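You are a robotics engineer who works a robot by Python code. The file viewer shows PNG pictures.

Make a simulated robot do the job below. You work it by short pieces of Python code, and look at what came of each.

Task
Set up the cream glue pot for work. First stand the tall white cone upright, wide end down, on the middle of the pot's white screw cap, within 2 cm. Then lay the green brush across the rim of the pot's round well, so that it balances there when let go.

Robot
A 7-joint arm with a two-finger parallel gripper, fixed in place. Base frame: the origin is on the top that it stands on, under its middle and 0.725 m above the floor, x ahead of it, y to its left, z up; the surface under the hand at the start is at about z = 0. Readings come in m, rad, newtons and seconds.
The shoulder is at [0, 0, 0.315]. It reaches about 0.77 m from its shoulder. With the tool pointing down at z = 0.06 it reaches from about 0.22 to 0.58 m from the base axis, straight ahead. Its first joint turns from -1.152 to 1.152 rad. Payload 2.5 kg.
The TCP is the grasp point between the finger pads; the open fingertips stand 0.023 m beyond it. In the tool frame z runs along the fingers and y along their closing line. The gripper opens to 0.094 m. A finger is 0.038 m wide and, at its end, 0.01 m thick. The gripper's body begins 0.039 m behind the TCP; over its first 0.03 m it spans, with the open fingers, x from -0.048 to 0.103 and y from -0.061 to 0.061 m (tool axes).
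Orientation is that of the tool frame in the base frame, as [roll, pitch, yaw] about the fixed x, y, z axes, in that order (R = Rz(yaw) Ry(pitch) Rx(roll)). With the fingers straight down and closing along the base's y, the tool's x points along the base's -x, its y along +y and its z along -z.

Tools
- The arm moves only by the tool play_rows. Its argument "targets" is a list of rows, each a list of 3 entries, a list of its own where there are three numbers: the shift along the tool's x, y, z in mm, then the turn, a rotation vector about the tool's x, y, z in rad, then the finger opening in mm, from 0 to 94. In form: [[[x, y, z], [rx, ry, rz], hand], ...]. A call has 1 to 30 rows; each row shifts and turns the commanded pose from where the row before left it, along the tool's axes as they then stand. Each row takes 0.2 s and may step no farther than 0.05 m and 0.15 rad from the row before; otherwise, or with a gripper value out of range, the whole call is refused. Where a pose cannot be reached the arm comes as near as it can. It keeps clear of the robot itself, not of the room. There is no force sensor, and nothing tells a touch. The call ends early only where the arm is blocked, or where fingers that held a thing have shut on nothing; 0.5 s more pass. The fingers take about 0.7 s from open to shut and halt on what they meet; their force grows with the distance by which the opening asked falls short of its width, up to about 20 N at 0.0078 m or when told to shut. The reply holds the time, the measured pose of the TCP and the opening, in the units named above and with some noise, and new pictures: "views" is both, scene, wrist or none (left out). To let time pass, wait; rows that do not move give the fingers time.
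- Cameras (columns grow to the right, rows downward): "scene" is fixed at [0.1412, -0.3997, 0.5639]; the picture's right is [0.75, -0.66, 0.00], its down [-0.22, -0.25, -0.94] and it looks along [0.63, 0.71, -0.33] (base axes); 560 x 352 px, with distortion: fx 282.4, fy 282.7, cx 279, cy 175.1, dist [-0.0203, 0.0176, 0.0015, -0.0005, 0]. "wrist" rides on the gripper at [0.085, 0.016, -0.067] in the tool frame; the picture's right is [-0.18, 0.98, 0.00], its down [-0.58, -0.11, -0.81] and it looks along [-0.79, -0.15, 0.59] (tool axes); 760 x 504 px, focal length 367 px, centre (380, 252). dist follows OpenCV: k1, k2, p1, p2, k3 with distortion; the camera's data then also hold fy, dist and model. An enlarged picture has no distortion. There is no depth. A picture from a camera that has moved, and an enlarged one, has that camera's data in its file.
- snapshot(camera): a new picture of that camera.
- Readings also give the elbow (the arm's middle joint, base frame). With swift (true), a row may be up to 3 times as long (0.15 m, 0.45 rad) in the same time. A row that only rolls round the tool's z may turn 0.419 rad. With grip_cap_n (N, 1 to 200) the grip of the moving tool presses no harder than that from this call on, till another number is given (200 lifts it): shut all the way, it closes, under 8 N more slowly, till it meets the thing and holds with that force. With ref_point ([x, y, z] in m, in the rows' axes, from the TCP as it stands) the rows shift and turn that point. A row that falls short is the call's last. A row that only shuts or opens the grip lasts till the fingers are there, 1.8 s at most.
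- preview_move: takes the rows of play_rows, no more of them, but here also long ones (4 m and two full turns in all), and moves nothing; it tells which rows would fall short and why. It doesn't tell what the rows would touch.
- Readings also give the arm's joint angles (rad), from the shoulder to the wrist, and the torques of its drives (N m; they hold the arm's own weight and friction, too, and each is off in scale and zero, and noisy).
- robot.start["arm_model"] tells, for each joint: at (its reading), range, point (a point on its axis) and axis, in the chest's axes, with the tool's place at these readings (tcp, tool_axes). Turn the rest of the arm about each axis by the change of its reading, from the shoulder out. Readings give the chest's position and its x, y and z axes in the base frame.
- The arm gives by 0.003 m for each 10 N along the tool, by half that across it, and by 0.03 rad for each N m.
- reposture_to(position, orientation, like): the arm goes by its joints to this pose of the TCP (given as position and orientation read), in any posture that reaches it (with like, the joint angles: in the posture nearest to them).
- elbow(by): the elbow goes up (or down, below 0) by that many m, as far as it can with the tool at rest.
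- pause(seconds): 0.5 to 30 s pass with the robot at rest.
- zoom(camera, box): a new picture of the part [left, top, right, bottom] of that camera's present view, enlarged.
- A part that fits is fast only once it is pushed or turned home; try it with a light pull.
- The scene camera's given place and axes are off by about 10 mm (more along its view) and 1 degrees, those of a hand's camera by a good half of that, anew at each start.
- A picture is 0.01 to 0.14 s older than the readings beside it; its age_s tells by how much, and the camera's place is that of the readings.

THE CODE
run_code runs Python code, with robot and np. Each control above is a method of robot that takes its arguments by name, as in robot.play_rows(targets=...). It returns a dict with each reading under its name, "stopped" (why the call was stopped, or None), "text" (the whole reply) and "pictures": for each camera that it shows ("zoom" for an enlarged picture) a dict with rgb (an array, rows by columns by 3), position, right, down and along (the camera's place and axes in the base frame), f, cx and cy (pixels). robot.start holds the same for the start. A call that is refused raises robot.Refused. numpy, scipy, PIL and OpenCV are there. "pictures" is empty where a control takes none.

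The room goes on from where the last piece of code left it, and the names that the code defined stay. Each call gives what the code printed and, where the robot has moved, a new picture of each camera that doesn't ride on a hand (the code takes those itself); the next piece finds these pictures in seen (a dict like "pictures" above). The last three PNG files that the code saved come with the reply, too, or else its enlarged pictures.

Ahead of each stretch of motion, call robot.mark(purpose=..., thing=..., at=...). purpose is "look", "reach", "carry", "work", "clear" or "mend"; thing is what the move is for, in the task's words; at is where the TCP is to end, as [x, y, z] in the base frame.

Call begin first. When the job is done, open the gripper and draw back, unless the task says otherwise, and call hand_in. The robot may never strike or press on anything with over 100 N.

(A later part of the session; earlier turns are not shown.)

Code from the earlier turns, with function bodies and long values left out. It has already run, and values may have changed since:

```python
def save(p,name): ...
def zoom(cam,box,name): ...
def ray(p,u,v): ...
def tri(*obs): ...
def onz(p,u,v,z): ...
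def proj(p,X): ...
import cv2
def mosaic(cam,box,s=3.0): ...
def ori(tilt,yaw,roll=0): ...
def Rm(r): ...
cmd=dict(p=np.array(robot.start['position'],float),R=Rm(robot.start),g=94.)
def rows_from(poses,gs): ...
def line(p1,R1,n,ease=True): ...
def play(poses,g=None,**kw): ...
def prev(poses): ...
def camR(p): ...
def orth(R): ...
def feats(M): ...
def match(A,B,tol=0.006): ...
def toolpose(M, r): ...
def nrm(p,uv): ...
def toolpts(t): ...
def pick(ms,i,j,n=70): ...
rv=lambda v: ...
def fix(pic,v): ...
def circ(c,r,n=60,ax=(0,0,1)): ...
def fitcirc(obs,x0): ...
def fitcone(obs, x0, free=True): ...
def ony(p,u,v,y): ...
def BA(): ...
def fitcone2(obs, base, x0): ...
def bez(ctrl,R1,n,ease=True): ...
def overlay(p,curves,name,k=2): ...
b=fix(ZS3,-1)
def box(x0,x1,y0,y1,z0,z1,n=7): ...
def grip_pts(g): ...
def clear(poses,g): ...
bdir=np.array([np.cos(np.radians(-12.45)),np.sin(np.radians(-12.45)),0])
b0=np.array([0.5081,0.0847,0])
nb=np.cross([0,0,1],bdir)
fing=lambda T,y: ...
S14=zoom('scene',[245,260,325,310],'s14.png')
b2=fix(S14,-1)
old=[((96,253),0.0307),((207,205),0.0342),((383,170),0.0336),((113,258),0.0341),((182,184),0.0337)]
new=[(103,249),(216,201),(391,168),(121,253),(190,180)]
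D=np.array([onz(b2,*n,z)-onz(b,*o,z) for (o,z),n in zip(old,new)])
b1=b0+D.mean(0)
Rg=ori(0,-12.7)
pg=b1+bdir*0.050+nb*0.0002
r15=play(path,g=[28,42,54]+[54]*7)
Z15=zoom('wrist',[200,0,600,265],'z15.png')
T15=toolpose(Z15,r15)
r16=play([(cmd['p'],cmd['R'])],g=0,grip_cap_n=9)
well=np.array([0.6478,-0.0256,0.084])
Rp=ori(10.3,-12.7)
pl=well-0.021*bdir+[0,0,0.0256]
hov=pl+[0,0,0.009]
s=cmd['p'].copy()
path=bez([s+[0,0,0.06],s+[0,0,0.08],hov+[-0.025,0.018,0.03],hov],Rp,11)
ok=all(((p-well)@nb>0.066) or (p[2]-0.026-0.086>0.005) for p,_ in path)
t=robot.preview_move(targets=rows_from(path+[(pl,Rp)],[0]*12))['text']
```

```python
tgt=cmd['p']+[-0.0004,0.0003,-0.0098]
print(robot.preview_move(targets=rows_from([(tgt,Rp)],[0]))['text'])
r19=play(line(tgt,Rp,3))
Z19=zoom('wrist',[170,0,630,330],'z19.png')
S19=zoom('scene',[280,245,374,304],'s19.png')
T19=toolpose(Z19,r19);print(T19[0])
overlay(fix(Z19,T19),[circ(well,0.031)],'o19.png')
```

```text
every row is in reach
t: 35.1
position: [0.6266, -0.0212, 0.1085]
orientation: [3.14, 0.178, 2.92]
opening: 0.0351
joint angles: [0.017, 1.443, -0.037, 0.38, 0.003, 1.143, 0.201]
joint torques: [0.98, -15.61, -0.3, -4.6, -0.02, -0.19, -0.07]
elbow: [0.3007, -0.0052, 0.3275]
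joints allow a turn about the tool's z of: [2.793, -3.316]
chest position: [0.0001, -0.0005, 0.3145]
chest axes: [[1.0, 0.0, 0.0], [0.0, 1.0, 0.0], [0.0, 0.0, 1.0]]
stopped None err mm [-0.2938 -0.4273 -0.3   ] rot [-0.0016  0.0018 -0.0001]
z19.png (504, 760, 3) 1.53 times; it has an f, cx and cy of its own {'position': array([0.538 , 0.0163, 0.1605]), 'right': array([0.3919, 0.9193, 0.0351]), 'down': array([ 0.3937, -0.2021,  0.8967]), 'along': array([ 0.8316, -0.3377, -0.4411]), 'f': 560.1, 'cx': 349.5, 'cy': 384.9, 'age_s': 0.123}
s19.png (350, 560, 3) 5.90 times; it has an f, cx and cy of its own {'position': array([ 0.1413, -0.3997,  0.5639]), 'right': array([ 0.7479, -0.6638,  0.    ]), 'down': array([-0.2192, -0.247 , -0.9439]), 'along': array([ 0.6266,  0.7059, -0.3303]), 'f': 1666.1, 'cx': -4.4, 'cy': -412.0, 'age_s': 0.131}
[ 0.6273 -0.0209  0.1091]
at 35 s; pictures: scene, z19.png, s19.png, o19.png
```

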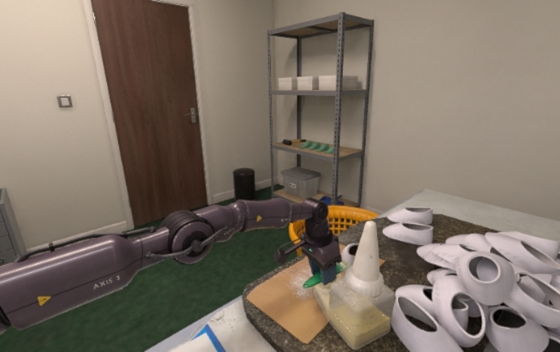

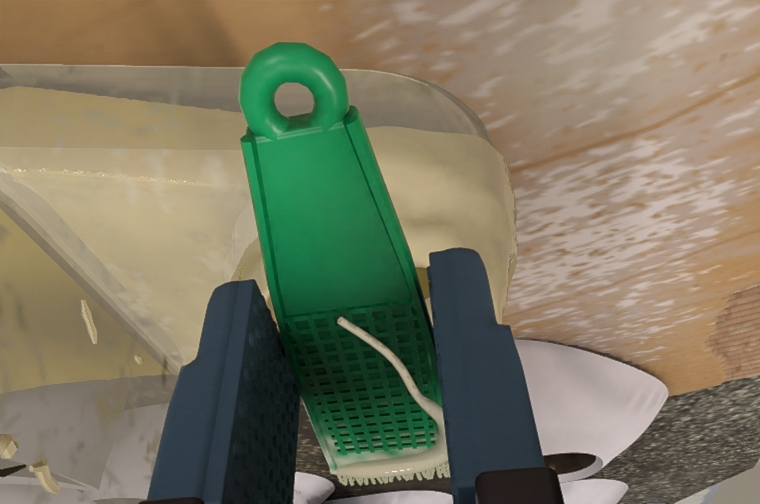

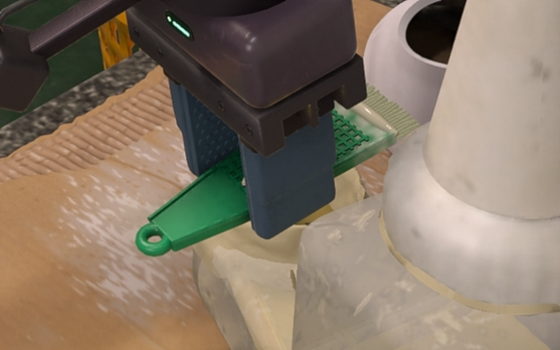

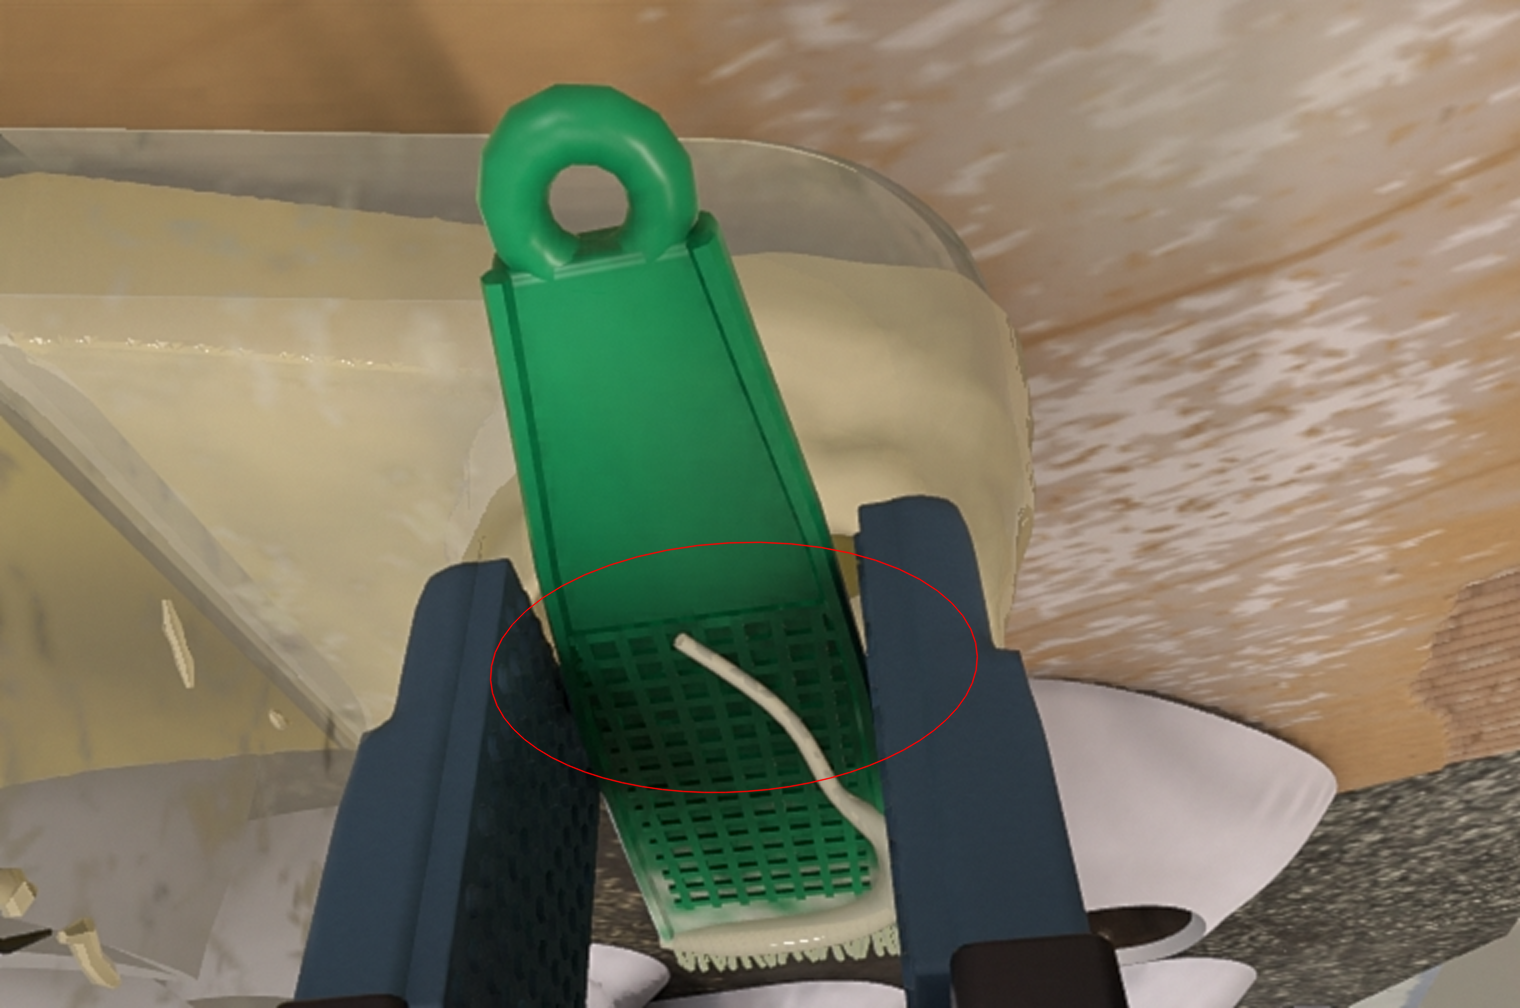

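```python
q=(cmd['p']+[0,0,-0.002],cmd['R'])
t=robot.preview_move(targets=rows_from([q],[0]))['text'];print(t)
robot.mark(purpose='clear',thing='green brush',at=q[0].tolist())
r20=play([q,q,q,q],g=[0,0,41,52])
Z20=zoom('wrist',[170,0,630,330],'z20.png')
S20=zoom('scene',[280,245,374,304],'s20.png')
```

```text
every row is in reach
t: 36.3
position: [0.6283, -0.0216, 0.1066]
orientation: [3.14, 0.178, 2.92]
opening: 0.052
joint angles: [0.017, 1.449, -0.037, 0.377, 0.003, 1.141, 0.201]
joint torques: [0.65, -14.92, -0.39, -4.79, -0.02, -0.1, -0.04]
elbow: [0.3005, -0.005, 0.3266]
joints allow a turn about the tool's z of: [2.793, -3.316]
chest position: [0.0001, -0.0005, 0.3145]
chest axes: [[1.0, 0.0, 0.0], [0.0, 1.0, 0.0], [0.0, 0.0, 1.0]]
stopped None err mm [ 1.4062 -0.8273 -0.2   ] rot [-0.0016  0.0018 -0.0001]
z20.png (504, 760, 3) 1.53 times; it has an f, cx and cy of its own {'position': array([0.5384, 0.0163, 0.1581]), 'right': array([0.3921, 0.9193, 0.0347]), 'down': array([ 0.3941, -0.202 ,  0.8966]), 'along': array([ 0.8312, -0.3379, -0.4415]), 'f': 560.1, 'cx': 349.5, 'cy': 384.9, 'age_s': 0.137}
s20.png (350, 560, 3) 5.90 times; it has an f, cx and cy of its own {'position': array([ 0.1413, -0.3997,  0.5639]), 'right': array([ 0.7479, -0.6638,  0.    ]), 'down': array([-0.2192, -0.247 , -0.9439]), 'along': array([ 0.6266,  0.7059, -0.3303]), 'f': 1666.1, 'cx': -4.4, 'cy': -412.0, 'age_s': 0.113}
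at 36 s; pictures: scene, z20.png, s20.png
```

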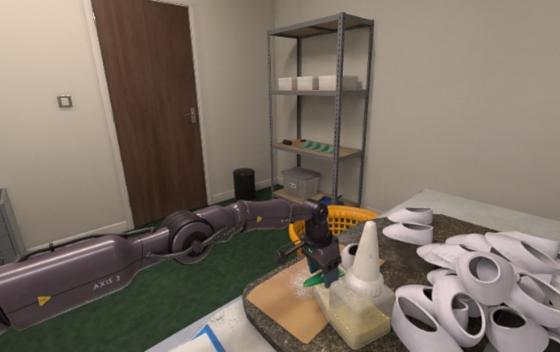

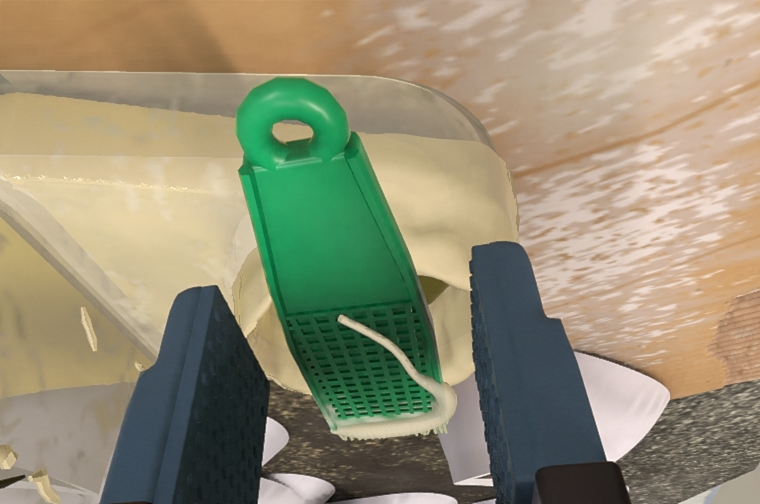

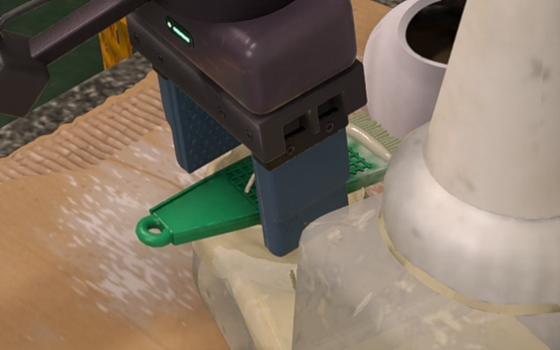

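```python
end=np.array([0.53,0.005,0.25])
path=bez([cmd['p']-Rp[:,2]*0.06,end],ori(8,-8),8)
print(clear(path,52));t=robot.preview_move(targets=rows_from(path,[52]*8))['text'];print(t)
if 'every row' in t:
    robot.mark(purpose='clear',thing='green brush',at=end.tolist())
    r21=play(path,g=[52,52,52,52,64,78,94,94])
    Z21=zoom('wrist',[60,0,620,370],'z21.png')
    S21=zoom('scene',[285,212,425,312],'s21.png')
    T21=toolpose(Z21,r21)
```

```text
[np.float64(0.008), np.float64(0.008), np.float64(0.019), np.float64(0.026), np.float64(0.027), np.float64(0.037), np.float64(0.053), np.float64(0.068)]
every row is in reach
t: 38.3
position: [0.5304, 0.0066, 0.249]
orientation: [-3.139, 0.137, 3.0]
opening: 0.0933
joint angles: [-0.033, 0.742, -0.023, 1.255, -0.009, 1.011, 0.162]
joint torques: [0.94, -11.67, -0.45, -4.8, -0.01, 0.02, -0.05]
elbow: [0.2201, 0.0084, 0.5188]
joints allow a turn about the tool's z of: [3.316, -3.665]
chest position: [0.0001, -0.0005, 0.3145]
chest axes: [[1.0, 0.0, 0.0], [0.0, 1.0, 0.0], [0.0, 0.0, 1.0]]
stopped None err mm [ 0.4  1.6 -1. ] rot [0.0029 0.0026 0.0019]
z21.png (504, 760, 3) 1.36 times; it has an f, cx and cy of its own {'position': array([0.4401, 0.0357, 0.3048]), 'right': array([0.3198, 0.9471, 0.0237]), 'down': array([ 0.4434, -0.1717,  0.8797]), 'along': array([ 0.8373, -0.2709, -0.4749]), 'f': 497.7, 'cx': 434.3, 'cy': 342.0, 'age_s': 0.134}
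s21.png (350, 560, 3) 3.49 times; it has an f, cx and cy of its own {'position': array([ 0.1413, -0.3997,  0.5639]), 'right': array([ 0.7479, -0.6638,  0.    ]), 'down': array([-0.2192, -0.247 , -0.9439]), 'along': array([ 0.6266,  0.7059, -0.3303]), 'f': 984.8, 'cx': 13.5, 'cy': -128.5, 'age_s': 0.109}
at 38 s; pictures: scene, z21.png, s21.png
```

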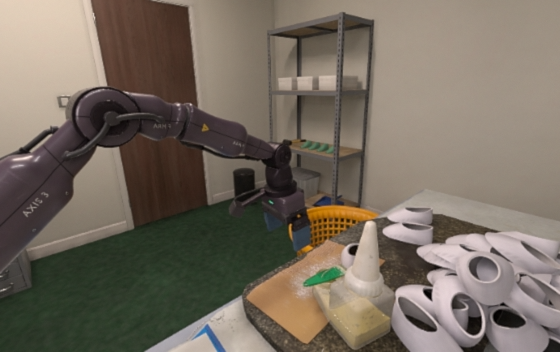

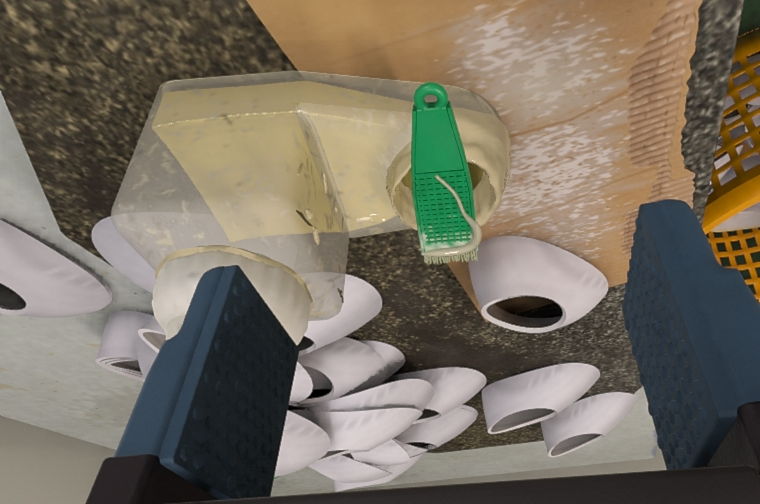

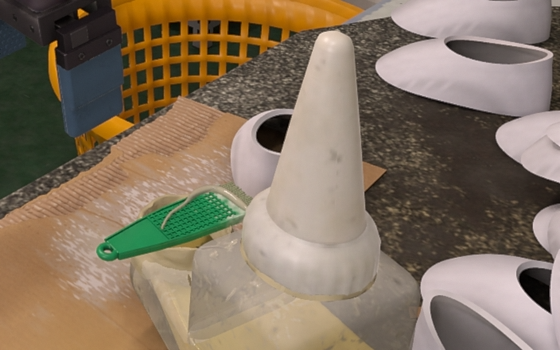

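```python
robot.pause(seconds=2)
S22=zoom('scene',[285,212,425,312],'s22.png')
w=fix(Z21,T21);s_=fix(S22,-1)
print('hole',tri((w,430,99),(s_,107,250)),'glue tip',tri((w,438,178),(s_,163,227)),'bristle',tri((w,477,260),(s_,233,183)))
tipo=np.array([0.6194,-0.1464,0.291])
overlay(s_,[circ(well,0.031),circ([0.6194,-0.1419,0.171],0.029),np.array([[0.6194,-0.1419,0.171],[0.6194,-0.1419,0.291]])],'o22.png')
d=np.abs(cv2.GaussianBlur(np.asarray(S22['rgb']).astype('float32'),(5,5),0)-cv2.GaussianBlur(np.asarray(S21['rgb']).astype('float32'),(5,5),0));print(d[:,130:].max(),d[170:,:].max())
```

```text
s22.png (350, 560, 3) 3.49 times; it has an f, cx and cy of its own {'position': array([ 0.1413, -0.3997,  0.5639]), 'right': array([ 0.7479, -0.6638,  0.    ]), 'down': array([-0.2192, -0.247 , -0.9439]), 'along': array([ 0.6266,  0.7059, -0.3303]), 'f': 984.8, 'cx': 13.5, 'cy': -128.5, 'age_s': 0.139}
hole (array([ 0.5786, -0.0109,  0.0863]), [0.0001, 0.0001]) glue tip (array([ 0.6247, -0.0227,  0.0883]), [0.0, 0.0]) bristle (array([ 0.7081, -0.0223,  0.0852]), [0.0001, 0.0001])
13.308594 13.308594
at 40 s; pictures: scene, s22.png, o22.png
```

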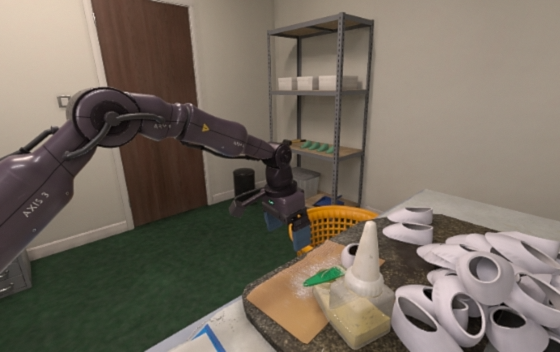

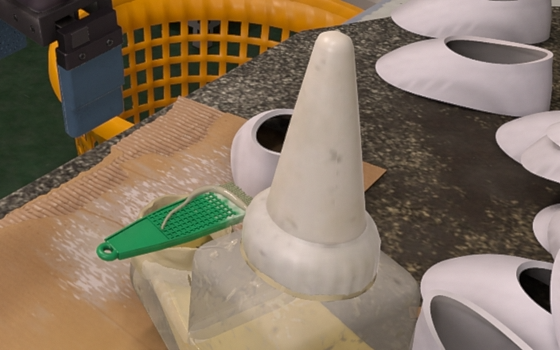

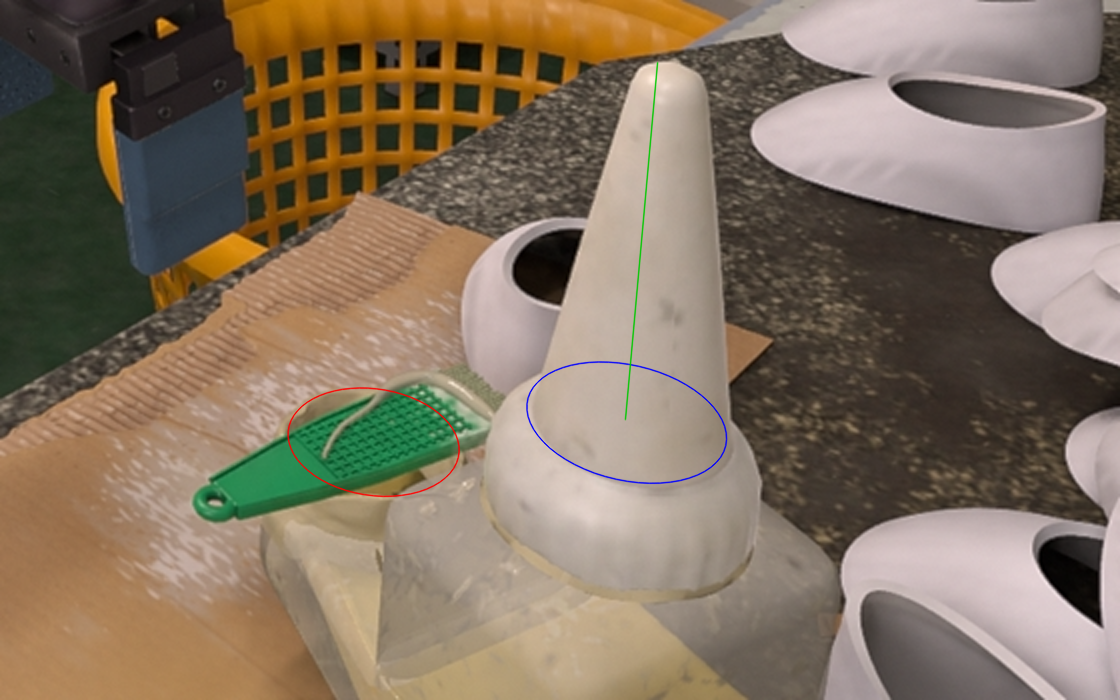

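Request:
hand_in()

```text
Handed in.
```

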